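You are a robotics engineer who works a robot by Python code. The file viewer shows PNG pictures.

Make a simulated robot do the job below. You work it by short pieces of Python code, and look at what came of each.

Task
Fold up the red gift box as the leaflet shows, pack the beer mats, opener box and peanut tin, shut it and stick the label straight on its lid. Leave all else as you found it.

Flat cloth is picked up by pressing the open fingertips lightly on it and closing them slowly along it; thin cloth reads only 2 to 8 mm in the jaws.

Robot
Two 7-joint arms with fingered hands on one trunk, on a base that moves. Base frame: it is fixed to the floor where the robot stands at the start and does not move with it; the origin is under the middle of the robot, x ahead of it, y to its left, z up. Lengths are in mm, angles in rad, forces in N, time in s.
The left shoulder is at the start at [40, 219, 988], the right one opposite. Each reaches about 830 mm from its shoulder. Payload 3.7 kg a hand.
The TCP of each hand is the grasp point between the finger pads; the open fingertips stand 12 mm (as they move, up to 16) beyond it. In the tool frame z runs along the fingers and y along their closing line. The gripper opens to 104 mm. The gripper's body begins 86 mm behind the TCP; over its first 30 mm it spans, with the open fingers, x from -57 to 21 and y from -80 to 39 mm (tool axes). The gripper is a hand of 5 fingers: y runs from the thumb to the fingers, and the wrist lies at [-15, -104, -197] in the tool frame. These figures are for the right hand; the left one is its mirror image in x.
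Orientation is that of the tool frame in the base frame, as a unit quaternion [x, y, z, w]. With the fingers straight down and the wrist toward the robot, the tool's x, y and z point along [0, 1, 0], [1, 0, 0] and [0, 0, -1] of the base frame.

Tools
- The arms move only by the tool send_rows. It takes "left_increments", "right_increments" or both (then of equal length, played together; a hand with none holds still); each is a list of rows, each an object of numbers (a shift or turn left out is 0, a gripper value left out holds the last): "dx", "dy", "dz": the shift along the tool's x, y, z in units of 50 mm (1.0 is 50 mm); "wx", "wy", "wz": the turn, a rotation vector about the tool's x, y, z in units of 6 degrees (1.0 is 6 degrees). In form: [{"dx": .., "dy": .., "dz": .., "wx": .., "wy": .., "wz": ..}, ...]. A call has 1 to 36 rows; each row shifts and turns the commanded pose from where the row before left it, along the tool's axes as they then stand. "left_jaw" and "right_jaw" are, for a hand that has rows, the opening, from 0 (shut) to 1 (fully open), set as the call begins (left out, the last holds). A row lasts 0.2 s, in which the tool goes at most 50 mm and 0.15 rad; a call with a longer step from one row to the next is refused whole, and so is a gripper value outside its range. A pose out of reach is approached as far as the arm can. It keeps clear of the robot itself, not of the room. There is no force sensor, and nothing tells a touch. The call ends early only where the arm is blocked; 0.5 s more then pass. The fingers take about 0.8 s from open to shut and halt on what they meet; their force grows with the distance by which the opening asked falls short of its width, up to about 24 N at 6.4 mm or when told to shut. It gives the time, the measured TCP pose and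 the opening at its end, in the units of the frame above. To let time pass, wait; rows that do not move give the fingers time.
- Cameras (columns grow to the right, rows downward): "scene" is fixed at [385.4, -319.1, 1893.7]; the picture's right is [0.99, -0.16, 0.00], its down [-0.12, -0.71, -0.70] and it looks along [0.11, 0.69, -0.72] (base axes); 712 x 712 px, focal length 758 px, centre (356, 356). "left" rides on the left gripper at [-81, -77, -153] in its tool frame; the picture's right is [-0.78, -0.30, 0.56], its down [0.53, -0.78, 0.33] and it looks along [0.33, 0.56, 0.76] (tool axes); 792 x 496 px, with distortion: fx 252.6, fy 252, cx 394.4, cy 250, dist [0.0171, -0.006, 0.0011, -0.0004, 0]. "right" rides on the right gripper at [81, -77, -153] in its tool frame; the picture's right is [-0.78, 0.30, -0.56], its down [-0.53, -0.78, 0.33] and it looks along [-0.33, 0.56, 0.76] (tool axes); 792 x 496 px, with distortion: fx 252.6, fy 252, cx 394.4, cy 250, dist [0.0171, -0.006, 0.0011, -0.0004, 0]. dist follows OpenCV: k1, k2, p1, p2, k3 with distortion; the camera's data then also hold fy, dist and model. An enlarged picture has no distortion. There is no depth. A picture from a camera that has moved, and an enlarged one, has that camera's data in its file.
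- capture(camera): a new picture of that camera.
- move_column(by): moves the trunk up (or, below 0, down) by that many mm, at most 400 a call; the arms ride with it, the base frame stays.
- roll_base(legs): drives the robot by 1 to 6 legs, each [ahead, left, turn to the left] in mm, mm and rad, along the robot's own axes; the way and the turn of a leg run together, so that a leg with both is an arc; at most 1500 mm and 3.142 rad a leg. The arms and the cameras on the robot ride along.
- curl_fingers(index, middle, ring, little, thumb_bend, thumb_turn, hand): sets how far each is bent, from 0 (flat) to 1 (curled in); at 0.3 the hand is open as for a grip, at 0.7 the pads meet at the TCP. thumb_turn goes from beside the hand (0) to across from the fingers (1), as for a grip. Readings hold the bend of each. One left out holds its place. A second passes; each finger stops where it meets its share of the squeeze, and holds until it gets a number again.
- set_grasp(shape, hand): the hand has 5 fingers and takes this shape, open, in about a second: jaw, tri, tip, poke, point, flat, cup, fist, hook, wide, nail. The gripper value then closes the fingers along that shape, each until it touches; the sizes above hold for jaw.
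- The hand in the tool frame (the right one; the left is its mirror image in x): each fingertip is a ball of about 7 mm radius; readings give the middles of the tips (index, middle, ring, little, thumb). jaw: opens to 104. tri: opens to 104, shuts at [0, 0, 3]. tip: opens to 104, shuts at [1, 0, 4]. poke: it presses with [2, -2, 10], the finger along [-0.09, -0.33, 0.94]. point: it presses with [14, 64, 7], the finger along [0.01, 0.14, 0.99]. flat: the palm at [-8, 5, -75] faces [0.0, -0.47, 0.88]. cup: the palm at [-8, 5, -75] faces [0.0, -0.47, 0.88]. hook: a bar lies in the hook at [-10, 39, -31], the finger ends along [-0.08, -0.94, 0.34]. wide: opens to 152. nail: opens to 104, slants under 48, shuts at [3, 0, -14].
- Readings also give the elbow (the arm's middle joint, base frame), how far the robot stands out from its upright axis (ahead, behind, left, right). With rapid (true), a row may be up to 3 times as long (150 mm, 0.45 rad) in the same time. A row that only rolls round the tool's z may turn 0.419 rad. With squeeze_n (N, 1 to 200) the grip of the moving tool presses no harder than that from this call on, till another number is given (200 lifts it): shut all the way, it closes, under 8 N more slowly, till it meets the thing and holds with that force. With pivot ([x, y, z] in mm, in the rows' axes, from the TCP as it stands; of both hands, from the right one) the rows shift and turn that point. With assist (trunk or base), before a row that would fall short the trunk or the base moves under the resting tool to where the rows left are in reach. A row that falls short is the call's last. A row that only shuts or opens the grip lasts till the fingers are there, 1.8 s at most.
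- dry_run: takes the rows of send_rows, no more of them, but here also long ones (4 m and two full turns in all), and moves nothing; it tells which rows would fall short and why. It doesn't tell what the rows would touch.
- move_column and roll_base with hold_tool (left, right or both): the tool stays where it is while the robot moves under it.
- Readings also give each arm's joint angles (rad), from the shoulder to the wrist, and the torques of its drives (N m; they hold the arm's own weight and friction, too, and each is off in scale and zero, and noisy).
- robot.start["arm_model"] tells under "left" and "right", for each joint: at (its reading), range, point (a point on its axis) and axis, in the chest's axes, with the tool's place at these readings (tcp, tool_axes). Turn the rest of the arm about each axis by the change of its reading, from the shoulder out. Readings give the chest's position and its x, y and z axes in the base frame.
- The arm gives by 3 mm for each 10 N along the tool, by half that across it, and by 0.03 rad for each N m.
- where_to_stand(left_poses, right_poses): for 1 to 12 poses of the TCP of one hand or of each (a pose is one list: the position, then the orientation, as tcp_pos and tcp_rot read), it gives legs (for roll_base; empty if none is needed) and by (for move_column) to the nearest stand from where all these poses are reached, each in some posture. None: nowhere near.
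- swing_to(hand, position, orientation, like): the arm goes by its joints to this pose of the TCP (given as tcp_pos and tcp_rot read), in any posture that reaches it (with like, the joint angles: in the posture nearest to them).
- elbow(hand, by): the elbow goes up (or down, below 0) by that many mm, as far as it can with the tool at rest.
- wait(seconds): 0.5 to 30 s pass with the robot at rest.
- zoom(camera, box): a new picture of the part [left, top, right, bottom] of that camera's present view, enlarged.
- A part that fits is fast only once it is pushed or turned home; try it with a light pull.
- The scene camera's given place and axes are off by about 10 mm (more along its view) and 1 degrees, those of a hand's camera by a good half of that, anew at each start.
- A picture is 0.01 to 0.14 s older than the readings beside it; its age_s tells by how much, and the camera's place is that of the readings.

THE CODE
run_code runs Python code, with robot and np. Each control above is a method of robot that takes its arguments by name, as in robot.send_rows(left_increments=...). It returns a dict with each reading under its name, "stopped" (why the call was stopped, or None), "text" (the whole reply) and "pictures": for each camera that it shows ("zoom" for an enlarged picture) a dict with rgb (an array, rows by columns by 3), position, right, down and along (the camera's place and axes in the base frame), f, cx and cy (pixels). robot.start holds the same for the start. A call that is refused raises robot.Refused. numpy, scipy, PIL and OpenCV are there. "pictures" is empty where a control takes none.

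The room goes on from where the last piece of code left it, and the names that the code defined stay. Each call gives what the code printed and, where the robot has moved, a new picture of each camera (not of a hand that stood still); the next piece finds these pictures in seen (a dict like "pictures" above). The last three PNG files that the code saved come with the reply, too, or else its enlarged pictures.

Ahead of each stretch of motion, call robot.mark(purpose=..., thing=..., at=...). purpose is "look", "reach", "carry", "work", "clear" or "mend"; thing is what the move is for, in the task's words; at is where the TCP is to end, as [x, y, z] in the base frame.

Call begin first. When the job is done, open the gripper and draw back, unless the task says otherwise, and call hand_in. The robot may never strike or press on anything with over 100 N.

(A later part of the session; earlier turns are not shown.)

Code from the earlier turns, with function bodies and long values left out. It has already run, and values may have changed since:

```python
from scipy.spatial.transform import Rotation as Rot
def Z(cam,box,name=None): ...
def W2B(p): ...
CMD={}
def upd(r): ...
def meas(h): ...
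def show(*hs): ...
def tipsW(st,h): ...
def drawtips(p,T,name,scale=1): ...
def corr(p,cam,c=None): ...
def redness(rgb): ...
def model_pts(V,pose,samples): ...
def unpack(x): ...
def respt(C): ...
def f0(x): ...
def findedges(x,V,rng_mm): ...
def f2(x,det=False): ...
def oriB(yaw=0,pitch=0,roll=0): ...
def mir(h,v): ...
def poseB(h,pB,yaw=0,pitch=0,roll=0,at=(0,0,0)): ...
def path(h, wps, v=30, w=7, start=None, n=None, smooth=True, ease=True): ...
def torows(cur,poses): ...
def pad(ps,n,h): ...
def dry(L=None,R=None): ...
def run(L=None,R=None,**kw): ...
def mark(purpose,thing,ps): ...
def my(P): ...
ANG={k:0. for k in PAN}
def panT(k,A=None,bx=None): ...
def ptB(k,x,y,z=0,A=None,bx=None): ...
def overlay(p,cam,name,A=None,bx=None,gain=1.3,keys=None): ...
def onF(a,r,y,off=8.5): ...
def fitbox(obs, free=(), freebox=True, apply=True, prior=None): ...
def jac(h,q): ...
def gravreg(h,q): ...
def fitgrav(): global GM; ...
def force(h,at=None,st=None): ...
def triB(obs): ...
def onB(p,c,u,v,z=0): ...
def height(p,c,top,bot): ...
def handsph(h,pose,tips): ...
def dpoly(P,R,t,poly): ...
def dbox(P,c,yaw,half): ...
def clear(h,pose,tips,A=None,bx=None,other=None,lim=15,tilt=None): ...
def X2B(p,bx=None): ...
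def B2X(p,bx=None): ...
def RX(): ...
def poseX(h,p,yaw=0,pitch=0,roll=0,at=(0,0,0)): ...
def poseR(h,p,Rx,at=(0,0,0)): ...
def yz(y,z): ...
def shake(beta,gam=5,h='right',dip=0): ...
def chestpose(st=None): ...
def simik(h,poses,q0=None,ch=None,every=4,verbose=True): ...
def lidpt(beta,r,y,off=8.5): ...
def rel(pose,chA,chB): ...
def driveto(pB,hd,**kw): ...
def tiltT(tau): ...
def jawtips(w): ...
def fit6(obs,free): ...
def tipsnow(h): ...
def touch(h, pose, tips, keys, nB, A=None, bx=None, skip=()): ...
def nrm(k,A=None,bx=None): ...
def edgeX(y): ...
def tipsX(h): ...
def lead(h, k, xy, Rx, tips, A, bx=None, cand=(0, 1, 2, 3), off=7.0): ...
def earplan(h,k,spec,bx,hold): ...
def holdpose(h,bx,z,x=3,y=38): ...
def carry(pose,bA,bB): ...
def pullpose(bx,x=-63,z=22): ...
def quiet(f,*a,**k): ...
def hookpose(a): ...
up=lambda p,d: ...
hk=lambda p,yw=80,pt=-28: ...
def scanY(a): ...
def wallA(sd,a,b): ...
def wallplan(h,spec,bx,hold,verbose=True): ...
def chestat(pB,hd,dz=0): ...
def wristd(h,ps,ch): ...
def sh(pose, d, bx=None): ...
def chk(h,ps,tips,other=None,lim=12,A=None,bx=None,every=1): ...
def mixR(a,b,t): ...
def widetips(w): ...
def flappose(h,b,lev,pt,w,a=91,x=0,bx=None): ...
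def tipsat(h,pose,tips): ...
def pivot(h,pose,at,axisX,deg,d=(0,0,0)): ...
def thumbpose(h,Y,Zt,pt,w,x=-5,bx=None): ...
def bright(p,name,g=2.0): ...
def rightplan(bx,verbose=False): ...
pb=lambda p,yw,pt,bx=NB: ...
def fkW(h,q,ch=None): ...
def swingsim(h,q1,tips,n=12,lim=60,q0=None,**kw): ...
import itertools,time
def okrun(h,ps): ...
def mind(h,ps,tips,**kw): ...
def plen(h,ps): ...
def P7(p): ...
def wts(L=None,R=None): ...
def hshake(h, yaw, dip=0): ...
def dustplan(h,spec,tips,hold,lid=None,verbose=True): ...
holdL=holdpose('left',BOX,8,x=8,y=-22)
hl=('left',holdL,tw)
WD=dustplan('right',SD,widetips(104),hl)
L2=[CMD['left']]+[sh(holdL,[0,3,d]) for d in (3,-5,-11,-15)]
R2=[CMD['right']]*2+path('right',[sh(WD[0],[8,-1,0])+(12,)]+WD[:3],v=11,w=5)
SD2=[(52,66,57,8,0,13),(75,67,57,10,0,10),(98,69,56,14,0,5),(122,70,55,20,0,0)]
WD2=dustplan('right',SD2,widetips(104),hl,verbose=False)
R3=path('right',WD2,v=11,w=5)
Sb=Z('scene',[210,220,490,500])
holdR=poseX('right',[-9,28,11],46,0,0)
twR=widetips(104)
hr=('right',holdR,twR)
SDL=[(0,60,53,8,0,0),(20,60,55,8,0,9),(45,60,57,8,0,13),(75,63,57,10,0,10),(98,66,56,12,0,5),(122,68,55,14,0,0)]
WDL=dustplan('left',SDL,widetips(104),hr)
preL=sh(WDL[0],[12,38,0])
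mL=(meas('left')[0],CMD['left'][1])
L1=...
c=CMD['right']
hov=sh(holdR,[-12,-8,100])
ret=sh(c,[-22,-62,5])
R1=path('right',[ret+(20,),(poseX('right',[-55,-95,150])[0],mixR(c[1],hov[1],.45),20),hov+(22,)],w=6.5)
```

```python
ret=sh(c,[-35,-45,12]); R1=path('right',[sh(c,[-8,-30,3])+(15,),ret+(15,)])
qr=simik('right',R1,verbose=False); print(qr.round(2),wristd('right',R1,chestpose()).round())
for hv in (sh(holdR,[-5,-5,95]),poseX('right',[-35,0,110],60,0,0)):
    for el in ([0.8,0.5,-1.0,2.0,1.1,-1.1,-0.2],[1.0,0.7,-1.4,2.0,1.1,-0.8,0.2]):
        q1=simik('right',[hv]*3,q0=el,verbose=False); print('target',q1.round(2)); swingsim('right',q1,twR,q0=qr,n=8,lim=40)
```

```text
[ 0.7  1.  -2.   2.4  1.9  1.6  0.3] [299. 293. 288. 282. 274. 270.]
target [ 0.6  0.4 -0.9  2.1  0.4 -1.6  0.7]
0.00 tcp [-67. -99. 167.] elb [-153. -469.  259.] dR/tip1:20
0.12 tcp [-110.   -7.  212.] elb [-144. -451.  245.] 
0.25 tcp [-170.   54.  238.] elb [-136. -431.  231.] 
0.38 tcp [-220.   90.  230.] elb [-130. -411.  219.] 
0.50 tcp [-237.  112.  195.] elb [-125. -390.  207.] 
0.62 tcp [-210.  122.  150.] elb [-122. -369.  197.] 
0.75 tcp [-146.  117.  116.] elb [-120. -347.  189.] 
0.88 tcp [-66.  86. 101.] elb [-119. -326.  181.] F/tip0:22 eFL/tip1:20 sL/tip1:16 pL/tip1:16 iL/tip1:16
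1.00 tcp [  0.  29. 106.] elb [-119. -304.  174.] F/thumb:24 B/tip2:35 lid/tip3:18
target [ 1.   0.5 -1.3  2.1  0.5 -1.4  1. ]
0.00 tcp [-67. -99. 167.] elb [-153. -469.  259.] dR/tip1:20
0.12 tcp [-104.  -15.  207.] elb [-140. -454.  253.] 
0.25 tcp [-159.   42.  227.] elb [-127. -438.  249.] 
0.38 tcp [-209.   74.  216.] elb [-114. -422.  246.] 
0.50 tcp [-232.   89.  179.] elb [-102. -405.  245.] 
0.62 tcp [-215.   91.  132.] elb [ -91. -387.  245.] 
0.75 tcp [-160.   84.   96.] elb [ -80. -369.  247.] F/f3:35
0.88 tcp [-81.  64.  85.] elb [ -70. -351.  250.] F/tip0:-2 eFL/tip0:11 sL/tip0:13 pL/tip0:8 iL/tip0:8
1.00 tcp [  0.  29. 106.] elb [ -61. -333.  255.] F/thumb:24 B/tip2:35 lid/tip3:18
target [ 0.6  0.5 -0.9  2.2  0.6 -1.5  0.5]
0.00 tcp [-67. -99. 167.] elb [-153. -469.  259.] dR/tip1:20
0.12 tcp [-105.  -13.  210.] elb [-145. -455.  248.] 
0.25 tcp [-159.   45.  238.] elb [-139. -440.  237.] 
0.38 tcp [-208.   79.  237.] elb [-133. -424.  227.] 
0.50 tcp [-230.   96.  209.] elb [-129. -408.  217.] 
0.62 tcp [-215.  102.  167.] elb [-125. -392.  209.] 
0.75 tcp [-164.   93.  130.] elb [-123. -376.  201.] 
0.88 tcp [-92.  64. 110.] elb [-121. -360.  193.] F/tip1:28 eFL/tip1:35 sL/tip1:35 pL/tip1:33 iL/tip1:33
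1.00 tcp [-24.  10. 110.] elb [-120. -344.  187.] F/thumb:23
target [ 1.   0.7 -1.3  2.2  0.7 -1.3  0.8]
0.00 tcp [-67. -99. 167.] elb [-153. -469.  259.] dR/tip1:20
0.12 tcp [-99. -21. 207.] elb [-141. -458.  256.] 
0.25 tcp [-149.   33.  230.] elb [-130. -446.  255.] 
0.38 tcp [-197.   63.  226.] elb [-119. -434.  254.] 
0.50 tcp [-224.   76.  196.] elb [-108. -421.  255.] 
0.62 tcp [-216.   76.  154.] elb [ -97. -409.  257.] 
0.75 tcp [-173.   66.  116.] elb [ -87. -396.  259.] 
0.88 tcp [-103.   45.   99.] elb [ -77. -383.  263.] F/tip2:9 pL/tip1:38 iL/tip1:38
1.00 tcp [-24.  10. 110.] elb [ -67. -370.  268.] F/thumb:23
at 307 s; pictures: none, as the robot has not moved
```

```python
rng=np.random.default_rng(0); cands=[]; t0=time.time()
hov=sh(holdR,[-10,-8,92])
while len(cands)<60 and time.time()-t0<120:
    v1=poseX('right',[rng.uniform(-70,30),rng.uniform(-260,-150),rng.uniform(60,170)],rng.uniform(70,120),rng.uniform(-10,30),rng.uniform(-10,45))
    v2=poseX('right',[rng.uniform(-75,-45),rng.uniform(-110,-40),rng.uniform(100,130)],rng.uniform(65,105),rng.uniform(-10,20),rng.uniform(-15,15))
    ps=path('right',[sh(c,[-8,-35,3]),v1,v2,hov],v=40,w=8)
    if wristd('right',ps,chestpose()).min()<255: continue
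    if mind('right',ps[2::2],twR)<12: continue
    cands.append((plen('right',ps),v1,v2,ps))
cands.sort(key=lambda a:a[0]); print(len(cands),[round(a[0]) for a in cands[:10]]); good=[]; t0=time.time()
for l,v1,v2,ps in cands:
    ok,t=okrun('right',ps+path('right',[holdR],start=hov,v=49))
    if ok: good.append((l,v1,v2,ps)); print(round(l),B2X(W2B(v1[0])).round(),B2X(W2B(v2[0])).round())
    if len(good)>=4 or time.time()-t0>150: break
print(t[:300],time.time()-t0)
```

```text
60 [809, 823, 840, 854, 866, 875, 878, 882, 887, 901]
right hand would fall short: row 17, 18, 19, 20 (row 17: the arm would meet the other arm; short by 21.0 mm and 0.279 rad; another posture of the arm reaches the last pose; with assist the robot looks for a place from which the rows are in reach)
right fingertips at the last pose, as now bent (base  32.50784254074097
at 307 s; pictures: scene
```

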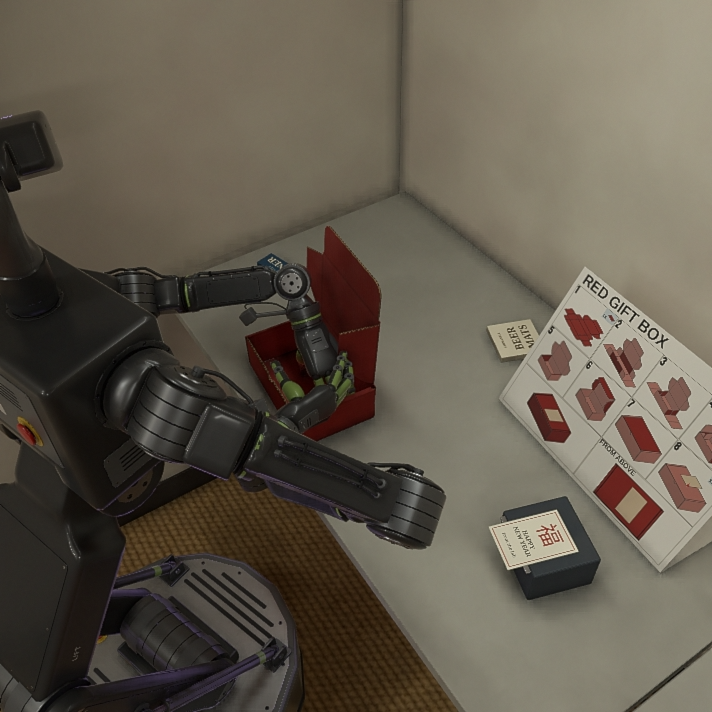

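```python
WDL=dustplan('left',[(0,60,53,12,0,0)]+[(a,u,v,max(y,12),d,l) for a,u,v,y,d,l in SDL[1:]],widetips(104),hr,verbose=False)
preL=sh(WDL[0],[12,32,0]); print(B2X(W2B(preL[0])))
L1=[CMD['left']]*3+path('left',[sh(mL,[0,1,5])+(15,),sh(mL,[-10,22,100])+(35,),(poseX('left',[-28,115,126])[0],mixR(mL[1],preL[1],.3),40),(sh(preL,[-72,-6,-4])[0],mixR(mL[1],preL[1],.75),30),sh(preL,[-36,4,0])+(25,),preL+(18,)],w=7.5)
chk('left',L1,widetips(114),other=('right',R1,twR),lim=14); print(len(L1),wristd('left',L1,chestpose()).round()); dry(L1,R1)
```

```text
[ 46.4 184.8 137.5]
   left 0 base/tip2:-7 B/palm:10 lid/palm:14 table/tip1:-16
   left 1 base/tip2:-7 B/palm:10 lid/palm:14 table/tip1:-16
   left 2 base/tip2:-7 B/palm:10 lid/palm:14 table/tip1:-16
   left 3 base/tip2:-8 B/palm:10 lid/palm:12 table/tip1:-10
   left 4 base/tip1:7 B/palm:12 lid/palm:11 table/tip1:9
   left 18 wall/wrist:11
   left 19 wall/wrist:9
   left 20 wall/wrist:11
27 [535. 535. 535. 533. 526. 509. 494. 491. 493. 497. 503. 510. 517. 524. 529. 534. 537. 538. 538. 535. 530. 526. 522. 518. 520. 531. 538.]
left 27 every row is in reach
left fingertips at the last pose, as now bent (base frame): [[467.0, 895.0, 924.0], [468.0, 896.0, 906.0], [466.0, 897.0, 890.0], [453.0, 914.0, 875.0], [354.0, 832.0, 918.0]]
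right 6 every row is in reach
right fingertips at the last pose, as now bent (base frame): [[468.0, 546.0, 955.0], [467.0, 547.0, 938.0], [468.0, 543.0, 921.0], [466.0, 524.0, 906.0], [350.0, 549.0, 949.0]]
at 307 s; pictures: scene
```

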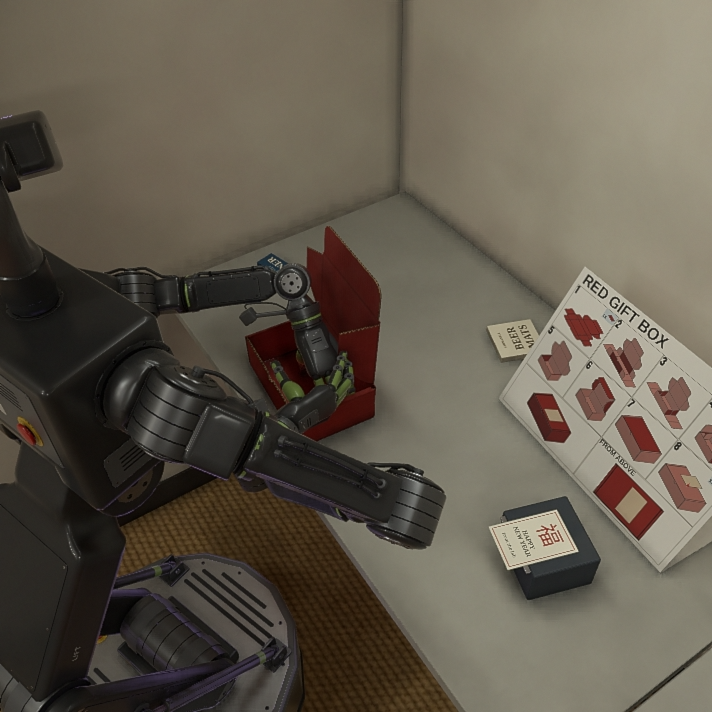

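```python
twL=widetips(84)
SDL=[(0,60,53,22,0,0),(20,60,55,21,0,9),(45,60,57,19,0,13),(75,63,57,17,0,10),(98,66,56,16,0,5),(122,68,55,16,0,0)]
WDL=dustplan('left',SDL,twL,hr)
preL=sh(WDL[0],[12,32,0]); print(B2X(W2B(preL[0])))
L1=[CMD['left']]*3+path('left',[sh(mL,[0,1,5])+(15,),sh(mL,[-10,22,100])+(35,),(poseX('left',[-28,110,126])[0],mixR(mL[1],preL[1],.3),40),(sh(preL,[-72,-12,-4])[0],mixR(mL[1],preL[1],.75),30),sh(preL,[-36,4,0])+(25,),preL+(18,)],w=7.5)
chk('left',L1[4:],widetips(114),other=('right',R1[-1],twR),lim=35); print(len(L1)); simik('left',L1+path('left',WDL,start=preL,v=25),every=3); dry(L1,R1)
```

```text
0 [(66.0, 53.0, -8.0), (49.0, 53.0, -10.0), (33.0, 57.0, -10.0)] | dL/f0:-2 | hold: base/tip1:-2 B/tip3:7 table/tip1:-0
20 [(70.0, 55.0, -9.0), (53.0, 55.0, -8.0), (37.0, 59.0, -7.0)] | dL/tip1:-0 | hold: base/tip1:-2 B/tip3:7 table/tip1:-0
45 [(71.0, 56.0, -10.0), (54.0, 57.0, -8.0), (38.0, 62.0, -9.0)] | dL/tip1:-1 | hold: base/tip1:-2 B/tip3:7 table/tip1:-0
75 [(73.0, 56.0, -9.0), (56.0, 57.0, -8.0), (40.0, 61.0, -11.0)] | dL/tip1:-1 | hold: base/tip1:-2 B/tip3:7 table/tip1:-0
98 [(75.0, 56.0, -9.0), (58.0, 56.0, -8.0), (42.0, 56.0, -12.0)] | dL/tip1:-1 | hold: base/tip1:-2 B/tip3:7 table/tip1:-0
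122 [(78.0, 56.0, -9.0), (61.0, 55.0, -8.0), (45.0, 52.0, -11.0)] | dL/tip1:-0 | hold: base/tip1:-2 B/tip3:7 table/tip1:-0
[ 57.9 179.  137.4]
   left 0 base/tip1:7 B/palm:12 lid/palm:11 tuck/wrist:19 dL/wrist:21 eFR/f0:24 eBR/f1:19 sR/f1:22 pR/f1:25 iR/f1:16 table/tip1:9
   left 1 B/tip3:23 lid/palm:16 tuck/wrist:22 dL/wrist:30 eFR/tip0:30 eBR/f1:25 dR/f2:28 sR/f1:27 pR/f1:21 iR/f1:21
   left 2 lid/palm:23 tuck/wrist:29 dR/f2:30
   left 3 lid/palm:26 tuck/wrist:34
   left 4 lid/palm:28 sL/thumb:32 pL/thumb:28 iL/thumb:28
   left 5 lid/f3:31 eFL/thumb:26 sL/thumb:20 pL/thumb:20 iL/thumb:20
   left 6 lid/f3:32 eFL/thumb:28 sL/thumb:22 pL/thumb:22 iL/thumb:25
   left 7 lid/f3:33 sL/thumb:33 pL/thumb:33
   left 8 lid/f3:33 dL/f3:34
   left 9 lid/tip3:32 dL/f3:32
   left 10 lid/tip3:32 dL/tip3:30
   left 11 dL/tip3:27
   left 12 dL/tip3:25
   left 13 dL/tip3:23
   left 14 dL/tip3:22 wall/wrist:33
   left 15 dL/f2:22 wall/wrist:31
   left 16 dL/tip2:20 wall/wrist:32
   left 17 dL/tip1:20
   left 18 dL/tip1:17
   left 19 dL/tip0:16
   left 20 dL/tip0:19
   left 21 dL/tip0:22
   left 22 dL/tip0:28
   left 23 dL/tip0:34
28
   0 [0.79, 0.06, -0.99, 1.14, 1.27, -1.36, -1.22] e0.0 elb [-204.  234.  196.] wr [ 48.  84. 190.]
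   3 [0.8, 0.06, -0.98, 1.15, 1.27, -1.37, -1.21] e0.0 elb [-203.  235.  198.] wr [ 48.  83. 196.]
   6 [0.89, 0.13, -0.92, 1.39, 1.34, -1.53, -1.02] e0.0 elb [-190.  263.  223.] wr [ 43. 100. 293.]
   9 [0.83, 0.27, -0.74, 1.41, 1.52, -1.56, -0.93] e0.0 elb [-217.  303.  213.] wr [ 45. 195. 289.]
   12 [0.73, 0.39, -0.56, 1.33, 1.71, -1.55, -0.85] e0.0 elb [-253.  335.  201.] wr [ 33. 299. 253.]
   15 [0.62, 0.43, -0.43, 1.26, 1.85, -1.48, -0.71] e0.0 elb [-282.  342.  185.] wr [ 11. 353. 210.]
   18 [0.5, 0.44, -0.32, 1.25, 1.95, -1.35, -0.53] e0.0 elb [-311.  340.  167.] wr [-20. 380. 170.]
   21 [0.36, 0.43, -0.24, 1.32, 2.01, -1.15, -0.3] e0.0 elb [-343.  330.  148.] wr [-54. 380. 139.]
   24 [0.26, 0.4, -0.22, 1.41, 1.99, -0.87, -0.01] e0.0 elb [-367.  316.  134.] wr [-77. 358. 124.]
   27 [0.36, 0.34, -0.26, 1.3, 1.96, -0.82, 0.02] e0.0 elb [-334.  304.  137.] wr [-44. 342. 122.]
   30 [0.22, 0.38, -0.27, 1.5, 1.93, -0.76, 0.08] e0.0 elb [-376.  307.  127.] wr [-83. 322. 126.]
   33 [0.09, 0.42, -0.28, 1.68, 1.93, -0.76, 0.11] e0.0 elb [-416.  309.  123.] wr [-123.  301.  127.]
   35 [0.12, 0.4, -0.36, 1.72, 1.84, -0.69, 0.19] e0.0 elb [-405.  303.  121.] wr [-114.  268.  138.]
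left 28 every row is in reach
left fingertips at the last pose, as now bent (base frame): [[473.0, 903.0, 924.0], [474.0, 904.0, 906.0], [472.0, 904.0, 890.0], [457.0, 919.0, 875.0], [373.0, 821.0, 918.0]]
right 6 every row is in reach
right fingertips at the last pose, as now bent (base frame): [[468.0, 546.0, 955.0], [467.0, 547.0, 938.0], [468.0, 543.0, 921.0], [466.0, 524.0, 906.0], [350.0, 549.0, 949.0]]
at 307 s; pictures: scene
```

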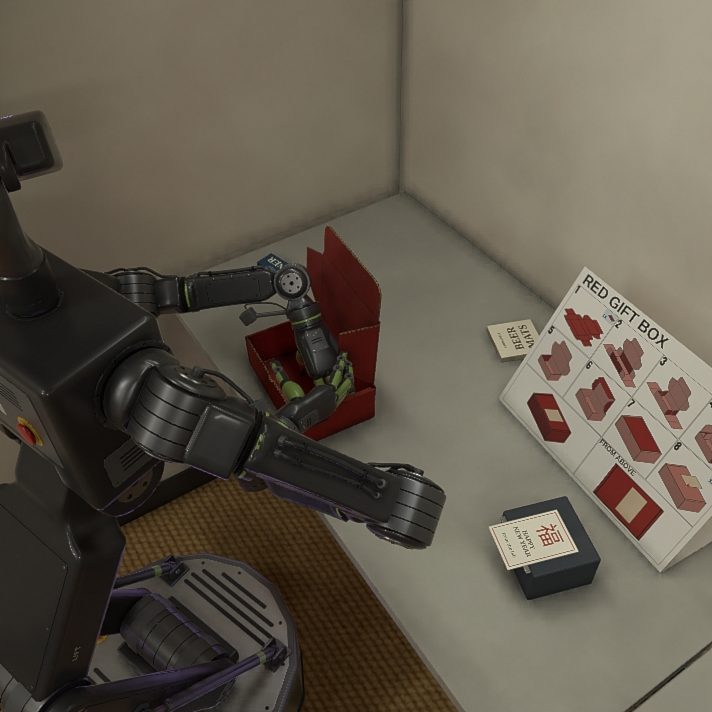

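```python
mark('reach','red gift box: left dust flap',L1)
run(L1,R1); show()
Sb=Z('scene',[210,220,490,500]); overlay(Sb,'scene','/tmp/a.png',keys=['base','F','B','lid','tuck','dL','dR','sL','sR'])
hv=poseX('right',[-35,0,120],58,0,0)
q1=simik('right',[hv]*3,q0=[0.7,0.5,-0.95,2.2,0.6,-1.5,0.5],verbose=False); print(q1.round(2)); swingsim('right',q1,twR,n=8,lim=60,other=('left',meas('left'),widetips(114)))
```

```text
left tcpB [ 98.7 168.7 136.6] err [-0.1 -1.2 -0.7] rot err [-0.1 -0.1  0. ] w 113.1 bend [0.28, 0.28, 0.27, 0.25, 0.38, 0.97]
   q [0.349, 0.326, -0.244, 1.307, 1.944, -0.827, 0.023] elbowB [-334.3  300.8  134.4] tq [10.96, 2.72, 3.77, 6.17, 0.9, 0.13, 0.04]
   tipsB [[161.1, 182.2, 142.9], [162.8, 179.7, 125.0], [161.2, 183.6, 108.1], [155.0, 204.5, 93.4], [35.5, 156.9, 136.4]]
right tcpB [ -63.9 -101.6  167.1] err [ 3.5 -2.8 -0.1] rot err [-0.3  0.2 -0. ] w 98.2 bend [0.3, 0.3, 0.31, 0.31, 0.34, 0.97]
   q [0.695, 1.007, -2.046, 2.368, 1.868, 1.581, 0.316] elbowB [-156.9 -470.2  260.9] tq [6.6, 5.45, 2.15, 5.62, -1.04, 0.34, -0.22]
   tipsB [[-11.6, -128.8, 172.6], [-11.6, -128.0, 155.8], [-13.2, -132.0, 138.8], [-24.7, -146.8, 124.7], [-113.7, -70.4, 167.1]]
t 314.0 base [70.8, 428.9, 0.745] chest [74.8, 429.3, 1192.8]
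[ 0.7  0.5 -0.9  2.2  0.6 -1.5  0.6]
0.00 tcp [ -64. -103.  167.] elb [-151. -472.  262.] eFR/tip3:60 dR/tip1:21 sR/tip3:50 pR/tip3:50 iR/tip3:54
0.12 tcp [-103.  -15.  211.] elb [-143. -457.  251.] 
0.25 tcp [-159.   44.  239.] elb [-136. -442.  240.] 
0.38 tcp [-210.   77.  238.] elb [-129. -425.  230.] 
0.50 tcp [-234.   94.  210.] elb [-123. -409.  221.] 
0.62 tcp [-218.   99.  168.] elb [-119. -392.  212.] 
0.75 tcp [-166.   90.  133.] elb [-115. -375.  205.] 
0.88 tcp [-93.  62. 116.] elb [-112. -358.  198.] F/tip1:33 eFL/tip1:40 sL/tip1:40 pL/tip1:38 iL/tip1:38
1.00 tcp [-24.  10. 120.] elb [-110. -341.  192.] F/thumb:32 lid/tip3:44
at 314 s; pictures: scene, right, left, a.png
```

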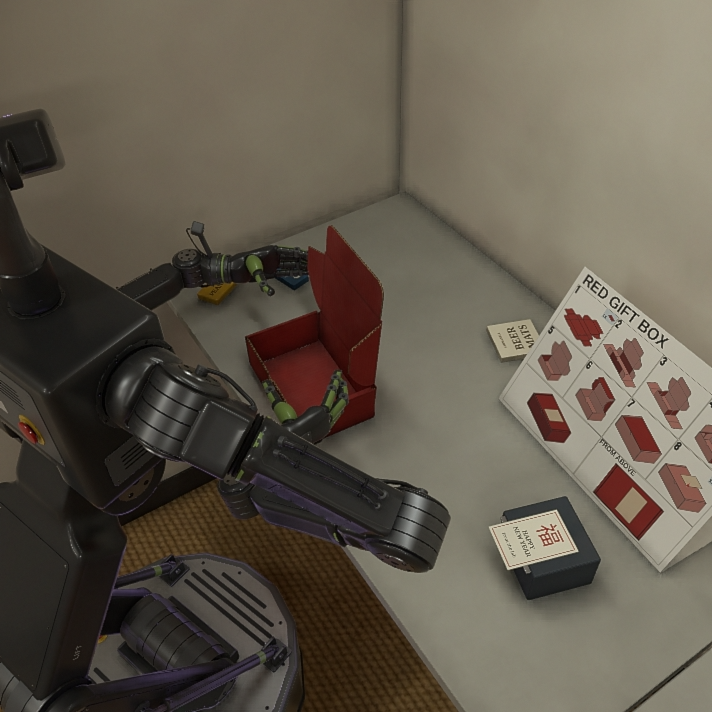

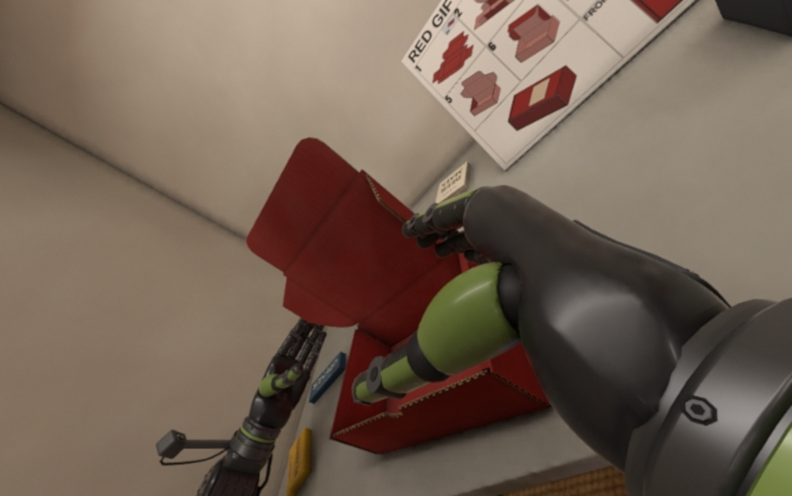

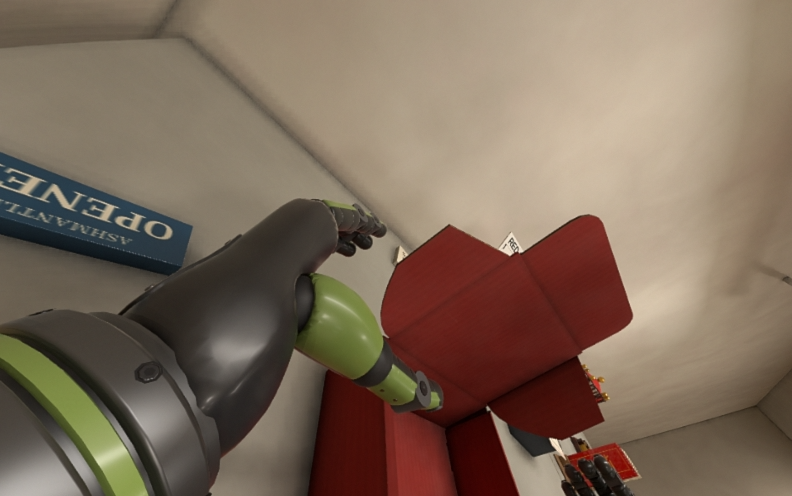

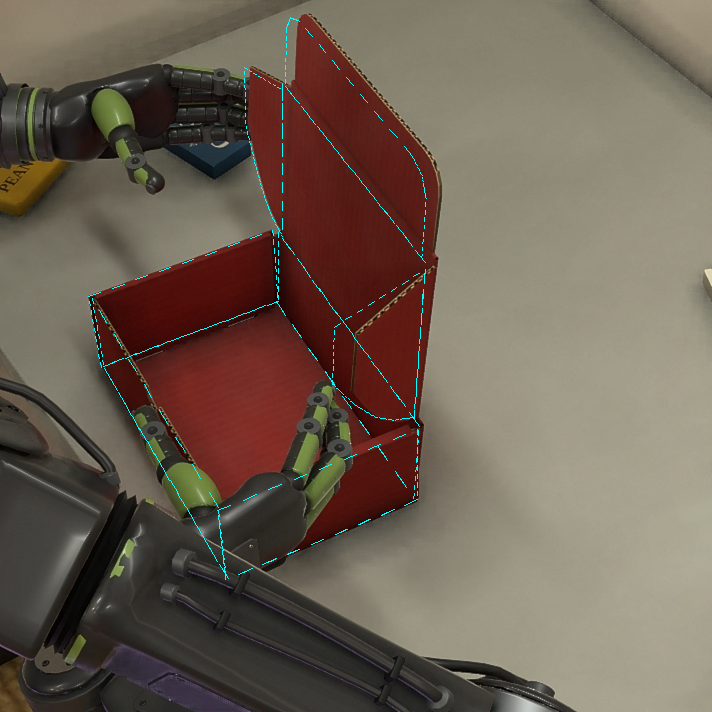

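```python
Zl=Z('left',[420,190,660,450],'/tmp/a.png')
fitbox([(Sb,'scene','dR',(272,-176.2),(354,335)),(Sb,'scene','lid',(302.5,-109),(436,258)),(Sb,'scene','dL',(272,176.2),(250,66)),(seen['left'],'left','dR',(272,-176.2),(607,425)),(seen['left'],'left','dL',(272,176.2),(449,225))],free=['lid','dR','dL'],freebox=False)
```

```text
box [ 10.    4.  -10.2] {'lid': np.float64(-3.4), 'dR': np.float64(76.2), 'dL': np.float64(-1.3)} res [ 1.5 -1.7  0.   0.9  3.  -0.3 -0.   1.6  1.6  5.1]
at 314 s; pictures: a.png
```

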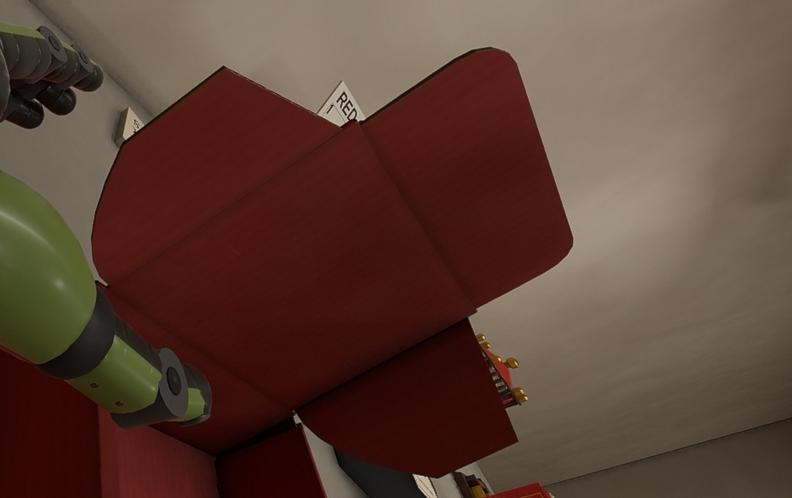

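```python
robot.mark(purpose='reach',thing='red gift box: hold the base',at=[round(float(a),1) for a in hv[0]])
r=upd(robot.swing_to(hand='right',position=[float(a) for a in hv[0]],orientation=[float(a) for a in Rot.from_matrix(hv[1]).as_quat()],like=[float(a) for a in q1]))
print(r['text'][:200]); CMD['right']=hv; show('right')
Sb=Z('scene',[210,220,490,500]); overlay(Sb,'scene','/tmp/a.png',keys=['base','F','B','lid','tuck','dL','dR','sL','sR'])
ANG['dL']=0
SDL=[(0,60,53,22,0,-3),(20,60,55,21,0,7),(45,60,57,19,0,12),(75,63,57,17,0,9),(100,66,56,17,0,3),(122,68,56,20,0,-3),(140,70,56,28,0,-7)]
WDL=dustplan('left',SDL,twL,hr)
```

```text
time: 318.5
left_tcp_pos: [423.6, 861.9, 917.3]
left_tcp_rot: [0.297, 0.641, -0.298, 0.642]
left_width: 113.1
left_shape: wide
left_bend: [0.28, 0.28, 0.27, 0.25, 0.38, 0.97]
left_fingertips: [[-6.2, 
right tcpB [-23.5  11.5 119.3] err [ 1.   1.3 -0.7] rot err [-0.   0.2 -0.1] w 98.3 bend [0.3, 0.3, 0.31, 0.31, 0.34, 0.97]
   q [0.648, 0.515, -0.916, 2.222, 0.552, -1.531, 0.6] elbowB [-111.3 -341.1  191.5] tq [12.34, 0.97, 4.4, 3.82, -0.51, 0.6, -0.1]
   tipsB [[12.1, 58.7, 116.3], [24.3, 47.1, 115.5], [37.3, 36.1, 119.6], [46.1, 24.7, 138.1], [-63.0, -32.0, 117.5]]
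t 318.5 base [70.8, 428.9, 0.745] chest [75.2, 430.2, 1193.6]
0 [(65.0, 53.0, -8.0), (48.0, 53.0, -11.0), (32.0, 57.0, -12.0)] | dL/f0:-2 | hold: base/tip1:-2 B/tip3:7 table/tip1:-0
20 [(69.0, 55.0, -9.0), (52.0, 55.0, -8.0), (36.0, 59.0, -8.0)] | dL/tip1:-1 | hold: base/tip1:-2 B/tip3:7 table/tip1:-0
45 [(71.0, 56.0, -10.0), (54.0, 57.0, -8.0), (38.0, 62.0, -9.0)] | dL/tip1:-1 | hold: base/tip1:-2 B/tip3:7 table/tip1:-0
75 [(73.0, 56.0, -9.0), (56.0, 57.0, -8.0), (39.0, 60.0, -12.0)] | dL/tip1:-1 | hold: base/tip1:-2 B/tip3:7 table/tip1:-0
100 [(76.0, 56.0, -9.0), (59.0, 56.0, -8.0), (42.0, 55.0, -12.0)] | dL/tip1:-1 | hold: base/tip1:-2 B/tip3:7 table/tip1:-0
122 [(79.0, 57.0, -10.0), (62.0, 55.0, -8.0), (46.0, 52.0, -11.0)] | dL/tip1:-1 | hold: base/tip1:-2 B/tip3:7 table/tip1:-0
140 [(82.0, 57.0, -11.0), (66.0, 55.0, -8.0), (49.0, 51.0, -9.0)] | dL/tip1:-1 other/thumb:7 | hold: base/tip1:-2 B/tip3:7 table/tip1:-0
at 318 s; pictures: scene, right, a.png
```

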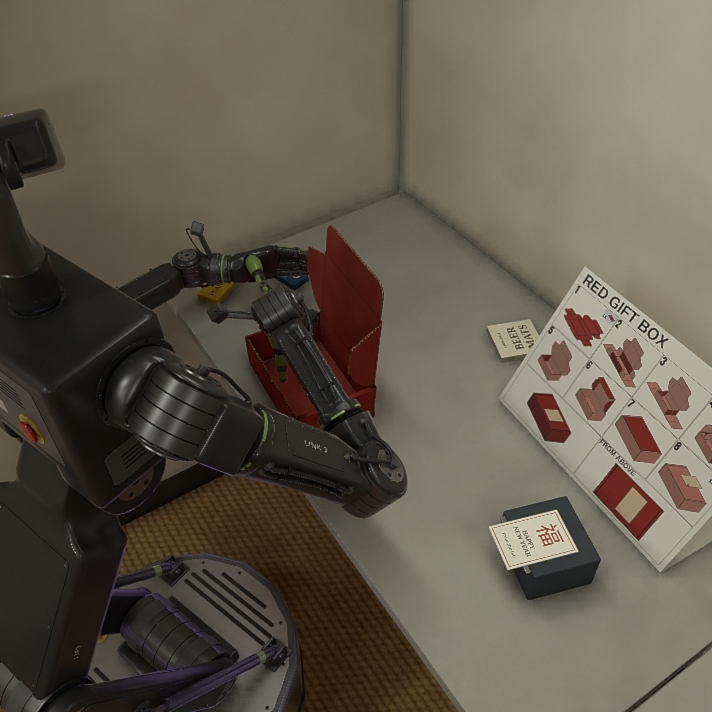

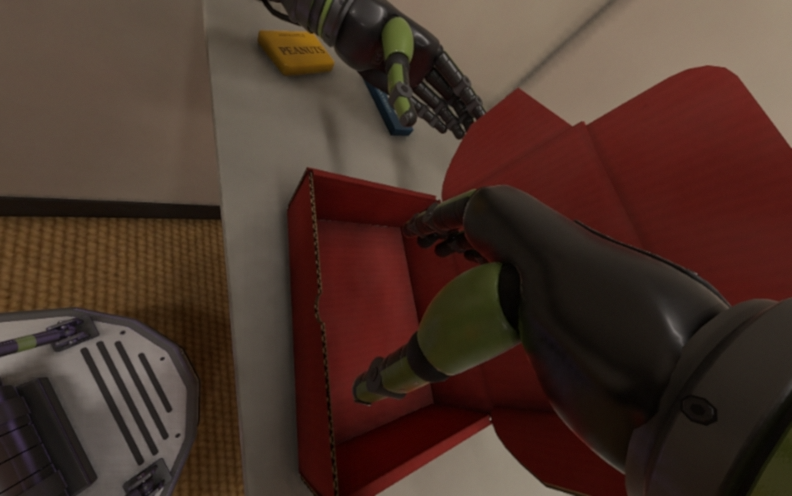

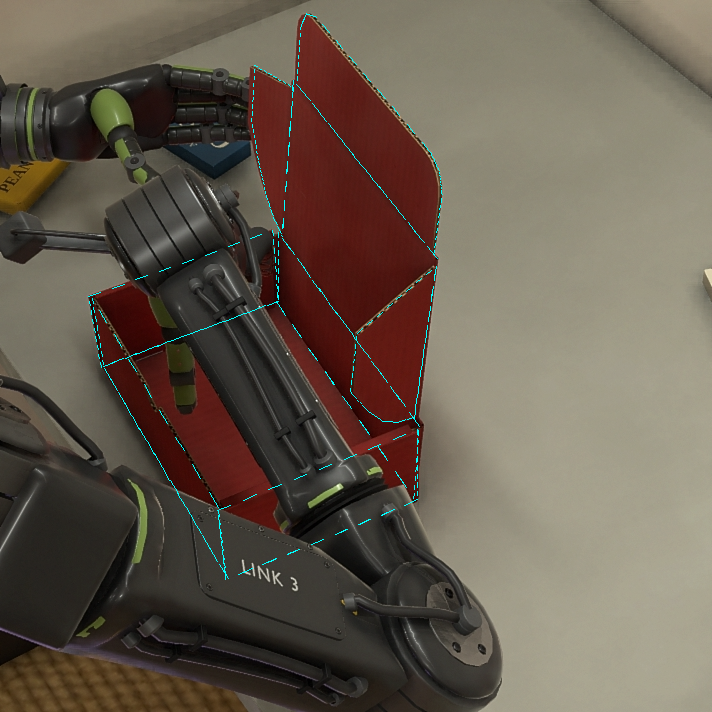

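```python
holdR=poseX('right',[-11,26,11],48,0,0); hr=('right',holdR,twR)
Rr=path('right',[sh(holdR,[-3,-3,85])+(20,),sh(holdR,[0,0,5])+(25,),sh(holdR,[-1,-2,-17])+(8,)],w=5); chk('right',Rr[:-3],twR,lim=12)
L2=[CMD['left']]*(len(Rr)-5)+path('left',[sh(WDL[0],[8,1,0])+(10,)]+WDL[:3],v=11,w=5)
ok,t=okrun('right',Rr); print(t[:60],len(Rr),len(L2))
if ok:
    mark('work','red gift box: left dust flap',L2)
    run(L2,Rr,left_jaw=0.55); show(); force('right',at=(0,0,0)); force('left',at=(0,50,4)); print(tipsX('left').round(1)); print(tipsX('right').round(1))
    Sb=Z('scene',[210,220,490,500]); overlay(Sb,'scene','/tmp/a.png',keys=['base','F','B','lid','tuck','dL','dR','sL','sR'],A={**ANG,'dL':45,'lid':12})
```

```text
right 4 B/tip3:11
   right 5 base/tip1:-0 B/tip3:10 table/tip1:2
every row is in reach
right fingertips at the last pose, as  9 15
left tcpB [ 24.9 146.9 137.6] err [-0.7  0.3  0.5] rot err [-0.3 -0.2  0.1] w 85.1 bend [0.37, 0.35, 0.38, 0.38, 0.38, 0.98]
   q [0.141, 0.41, -0.243, 1.58, 1.958, -0.789, 0.068] elbowB [-400.1  312.1  124.5] tq [6.59, 3.23, 2.99, 5.73, 0.88, -1.13, -0.09]
   tipsB [[74.9, 151.7, 144.9], [77.4, 150.8, 126.7], [73.3, 154.7, 109.6], [72.5, 169.0, 95.0], [-22.9, 136.9, 137.4]]
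right tcpB [ 4.2 33.3 11.4] err [ 1.8  3.6 17.4] rot err [ 1.  -2.   0.1] w 104.9 bend [0.3, 0.31, 0.31, 0.31, 0.33, 0.98]
   q [0.489, 0.435, -1.019, 1.927, 0.216, -1.255, 0.703] elbowB [-150.1 -326.2  157. ] tq [1.89, 4.55, -1.37, -4.01, 1.03, -1.48, -0.23]
   tipsB [[47.4, 73.9, 10.7], [57.4, 60.3, 8.9], [68.2, 47.3, 14.4], [74.3, 34.2, 32.9], [-42.0, -2.8, 7.3]]
t 321.9 base [70.8, 428.9, 0.745] chest [73.0, 427.3, 1193.7]
right pushes with (B) [  1.7   0.7 -27.9] resid [ 1.2 -0.1  0.3 -0.6  0.4 -0.  -0. ]
left pushes with (B) [-7.3  1.1 -0.6] resid [-0.9 -1.4  0.3 -0.8  0.5 -0.1  0.5]
[[ 37.6 156.8 144.9]
 [ 40.3 156.5 126.7]
 [ 35.5 159.5 109.6]
 [ 32.2 173.5  95. ]
 [-56.  124.9 137.4]]
[[ 24.4  75.4  10.7]
 [ 36.7  63.8   8.9]
 [ 49.6  52.9  14.4]
 [ 57.9  41.2  32.9]
 [-50.  -15.9   7.3]]
at 322 s; pictures: scene, right, left, a.png
```

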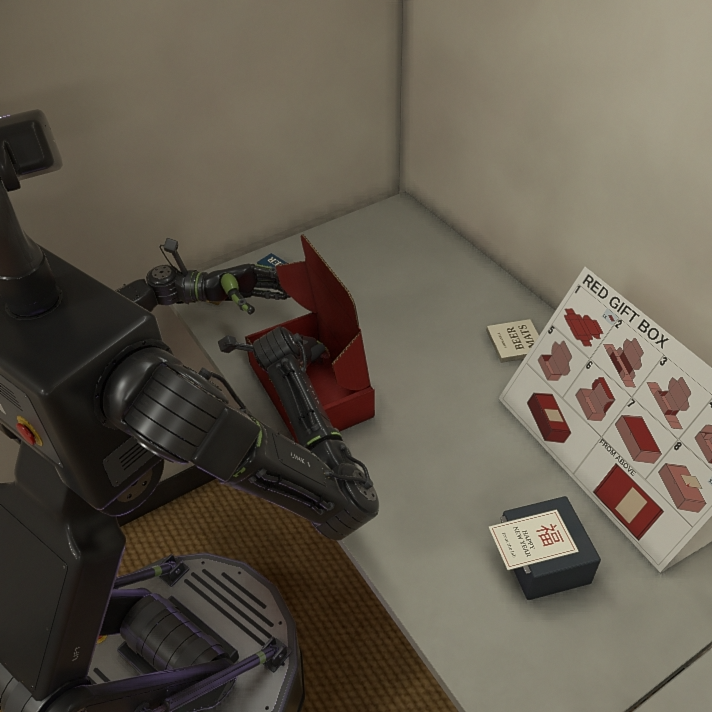

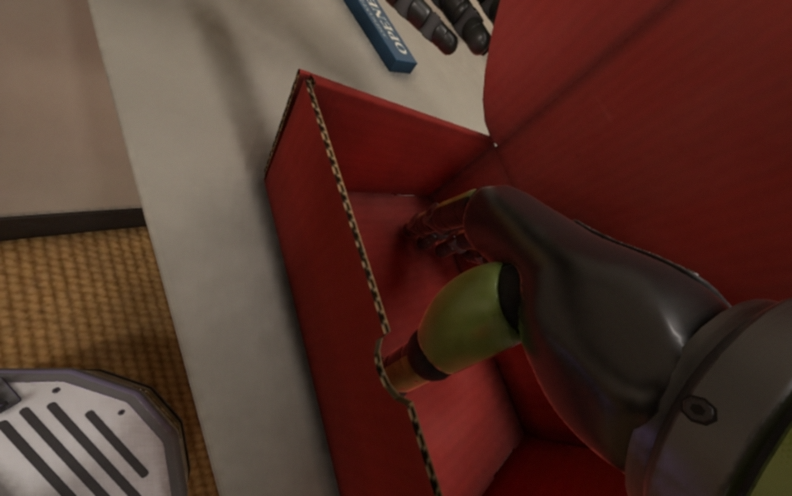

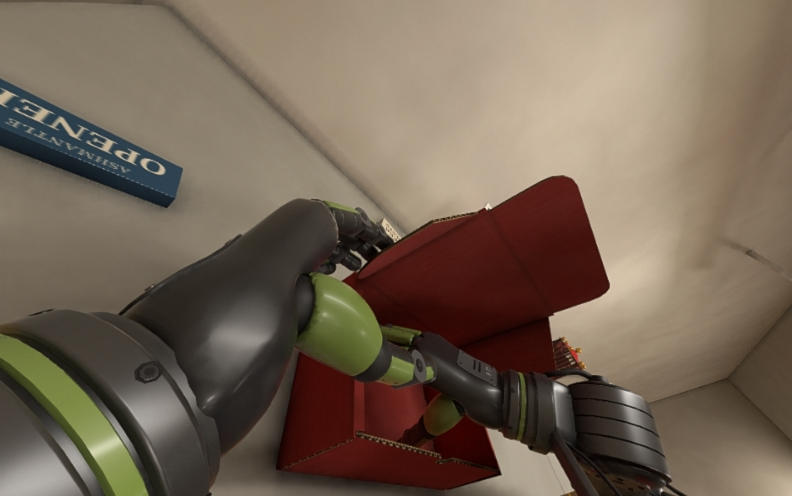

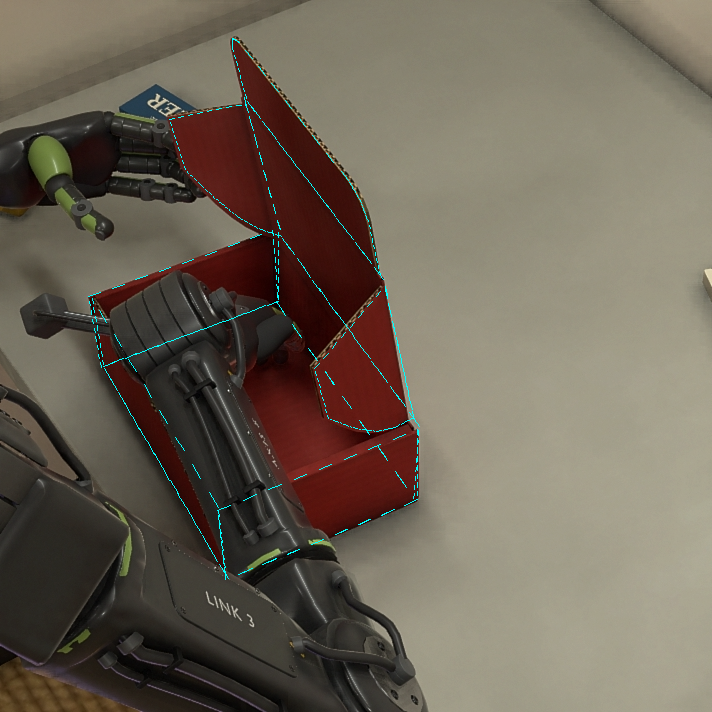

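```python
WDL2=dustplan('left',[(75,63,57,17,0,9),(100,66,56,17,0,2),(122,68,56,19,0,-4),(138,70,56,22,0,-8)],twL,('right',meas('right'),twR))
L3=path('left',WDL2,v=12,w=5)
mark('work','red gift box: left dust flap',L3)
run(L3); show('left'); force('left',at=(0,50,4)); print(tipsX('left').round(1))
Sb=Z('scene',[210,220,490,500]); overlay(Sb,'scene','/tmp/a.png',keys=['base','F','B','lid','tuck','dL','dR','sL','sR'],A={**ANG,'dL':138,'lid':-8})
```

```text
75 [(73.0, 56.0, -9.0), (56.0, 57.0, -8.0), (39.0, 60.0, -12.0)] | dL/tip1:-1 | hold: base/thumb:-3 F/thumb:14 B/tip3:10 table/thumb:-1
100 [(76.0, 56.0, -9.0), (59.0, 56.0, -8.0), (42.0, 55.0, -12.0)] | dL/tip1:-0 | hold: base/thumb:-3 F/thumb:14 B/tip3:10 table/thumb:-1
122 [(79.0, 57.0, -10.0), (62.0, 55.0, -8.0), (46.0, 52.0, -11.0)] | dL/tip1:-1 | hold: base/thumb:-3 F/thumb:14 B/tip3:10 table/thumb:-1
138 [(82.0, 58.0, -11.0), (66.0, 55.0, -8.0), (50.0, 51.0, -9.0)] | dL/tip1:-1 | hold: base/thumb:-3 F/thumb:14 B/tip3:10 table/thumb:-1
left tcpB [ 22.3  62.4 161.7] err [-2.3  1.5 -0.3] rot err [-0.   0.   0.2] w 83.0 bend [0.38, 0.38, 0.38, 0.38, 0.38, 0.98]
   q [0.124, 0.386, -0.449, 1.798, 1.663, -0.483, 0.353] elbowB [-403.8  298.5  120.3] tq [7.77, 0.17, 3.53, 6.25, 0.68, 0.2, -0.02]
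   tipsB [[71.5, 68.4, 168.3], [70.2, 69.0, 150.5], [70.1, 72.8, 133.6], [68.5, 87.2, 119.0], [-24.9, 49.8, 161.6]]
t 324.6 base [70.8, 428.9, 0.745] chest [72.8, 426.9, 1192.8]
left pushes with (B) [-0.2 -0.4  0.2] resid [-1.1 -1.5  0.6 -0.5  0.6 -0.1  0.6]
[[ 49.1  74.3 168.3]
 [ 47.7  74.6 150.5]
 [ 46.9  78.4 133.6]
 [ 42.8  92.3 119. ]
 [-42.5  38.9 161.6]]
at 325 s; pictures: scene, right, left, a.png
```

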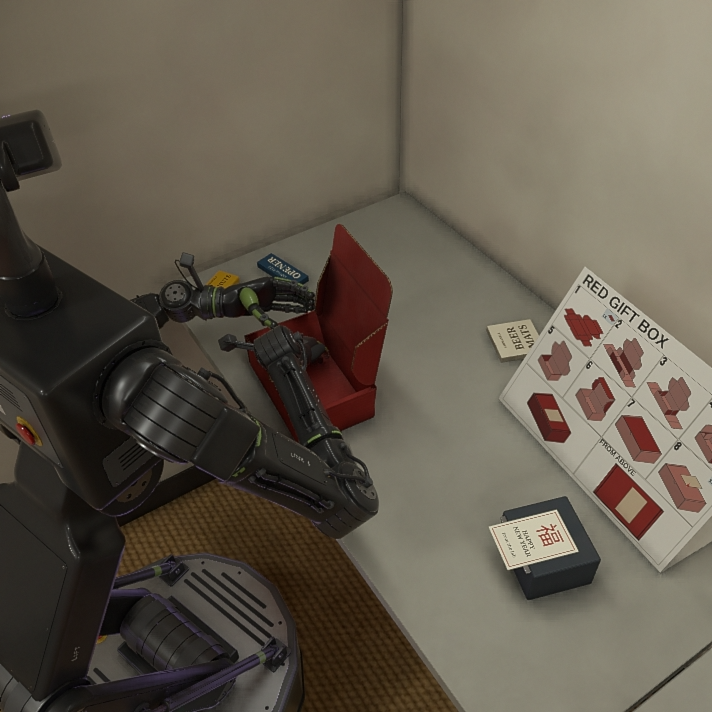

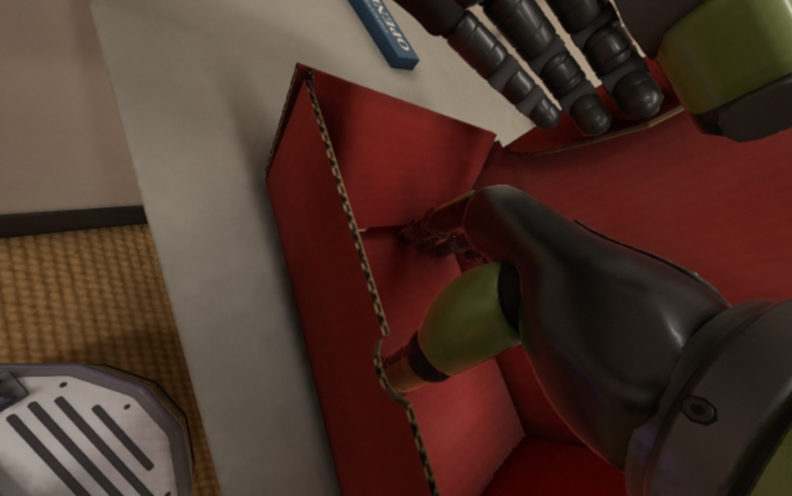

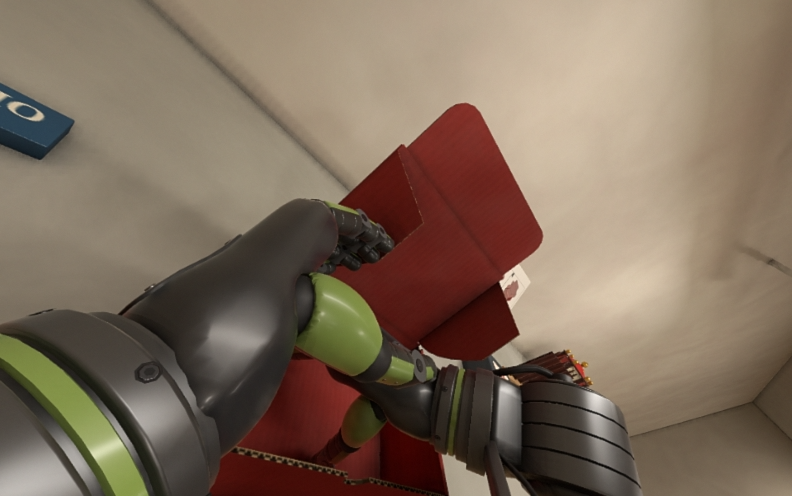

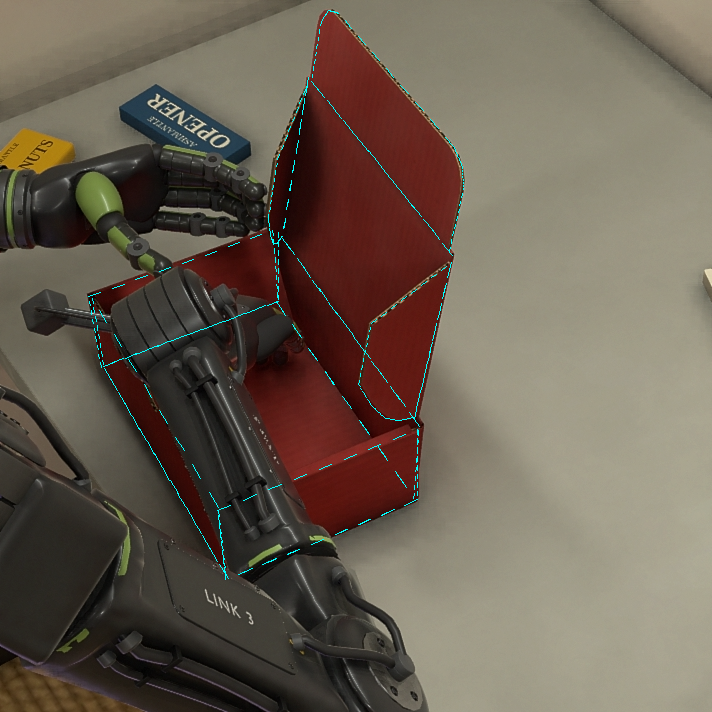

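```python
bright(Z('right',[250,40,530,300]),'/tmp/a.png',2.0); bright(Z('scene',[235,295,345,405]),'/tmp/b.png',2.0); bright(Z('right',[380,380,600,496]),'/tmp/c.png',2.2)
```

```text
at 325 s; pictures: a.png, b.png, c.png
```

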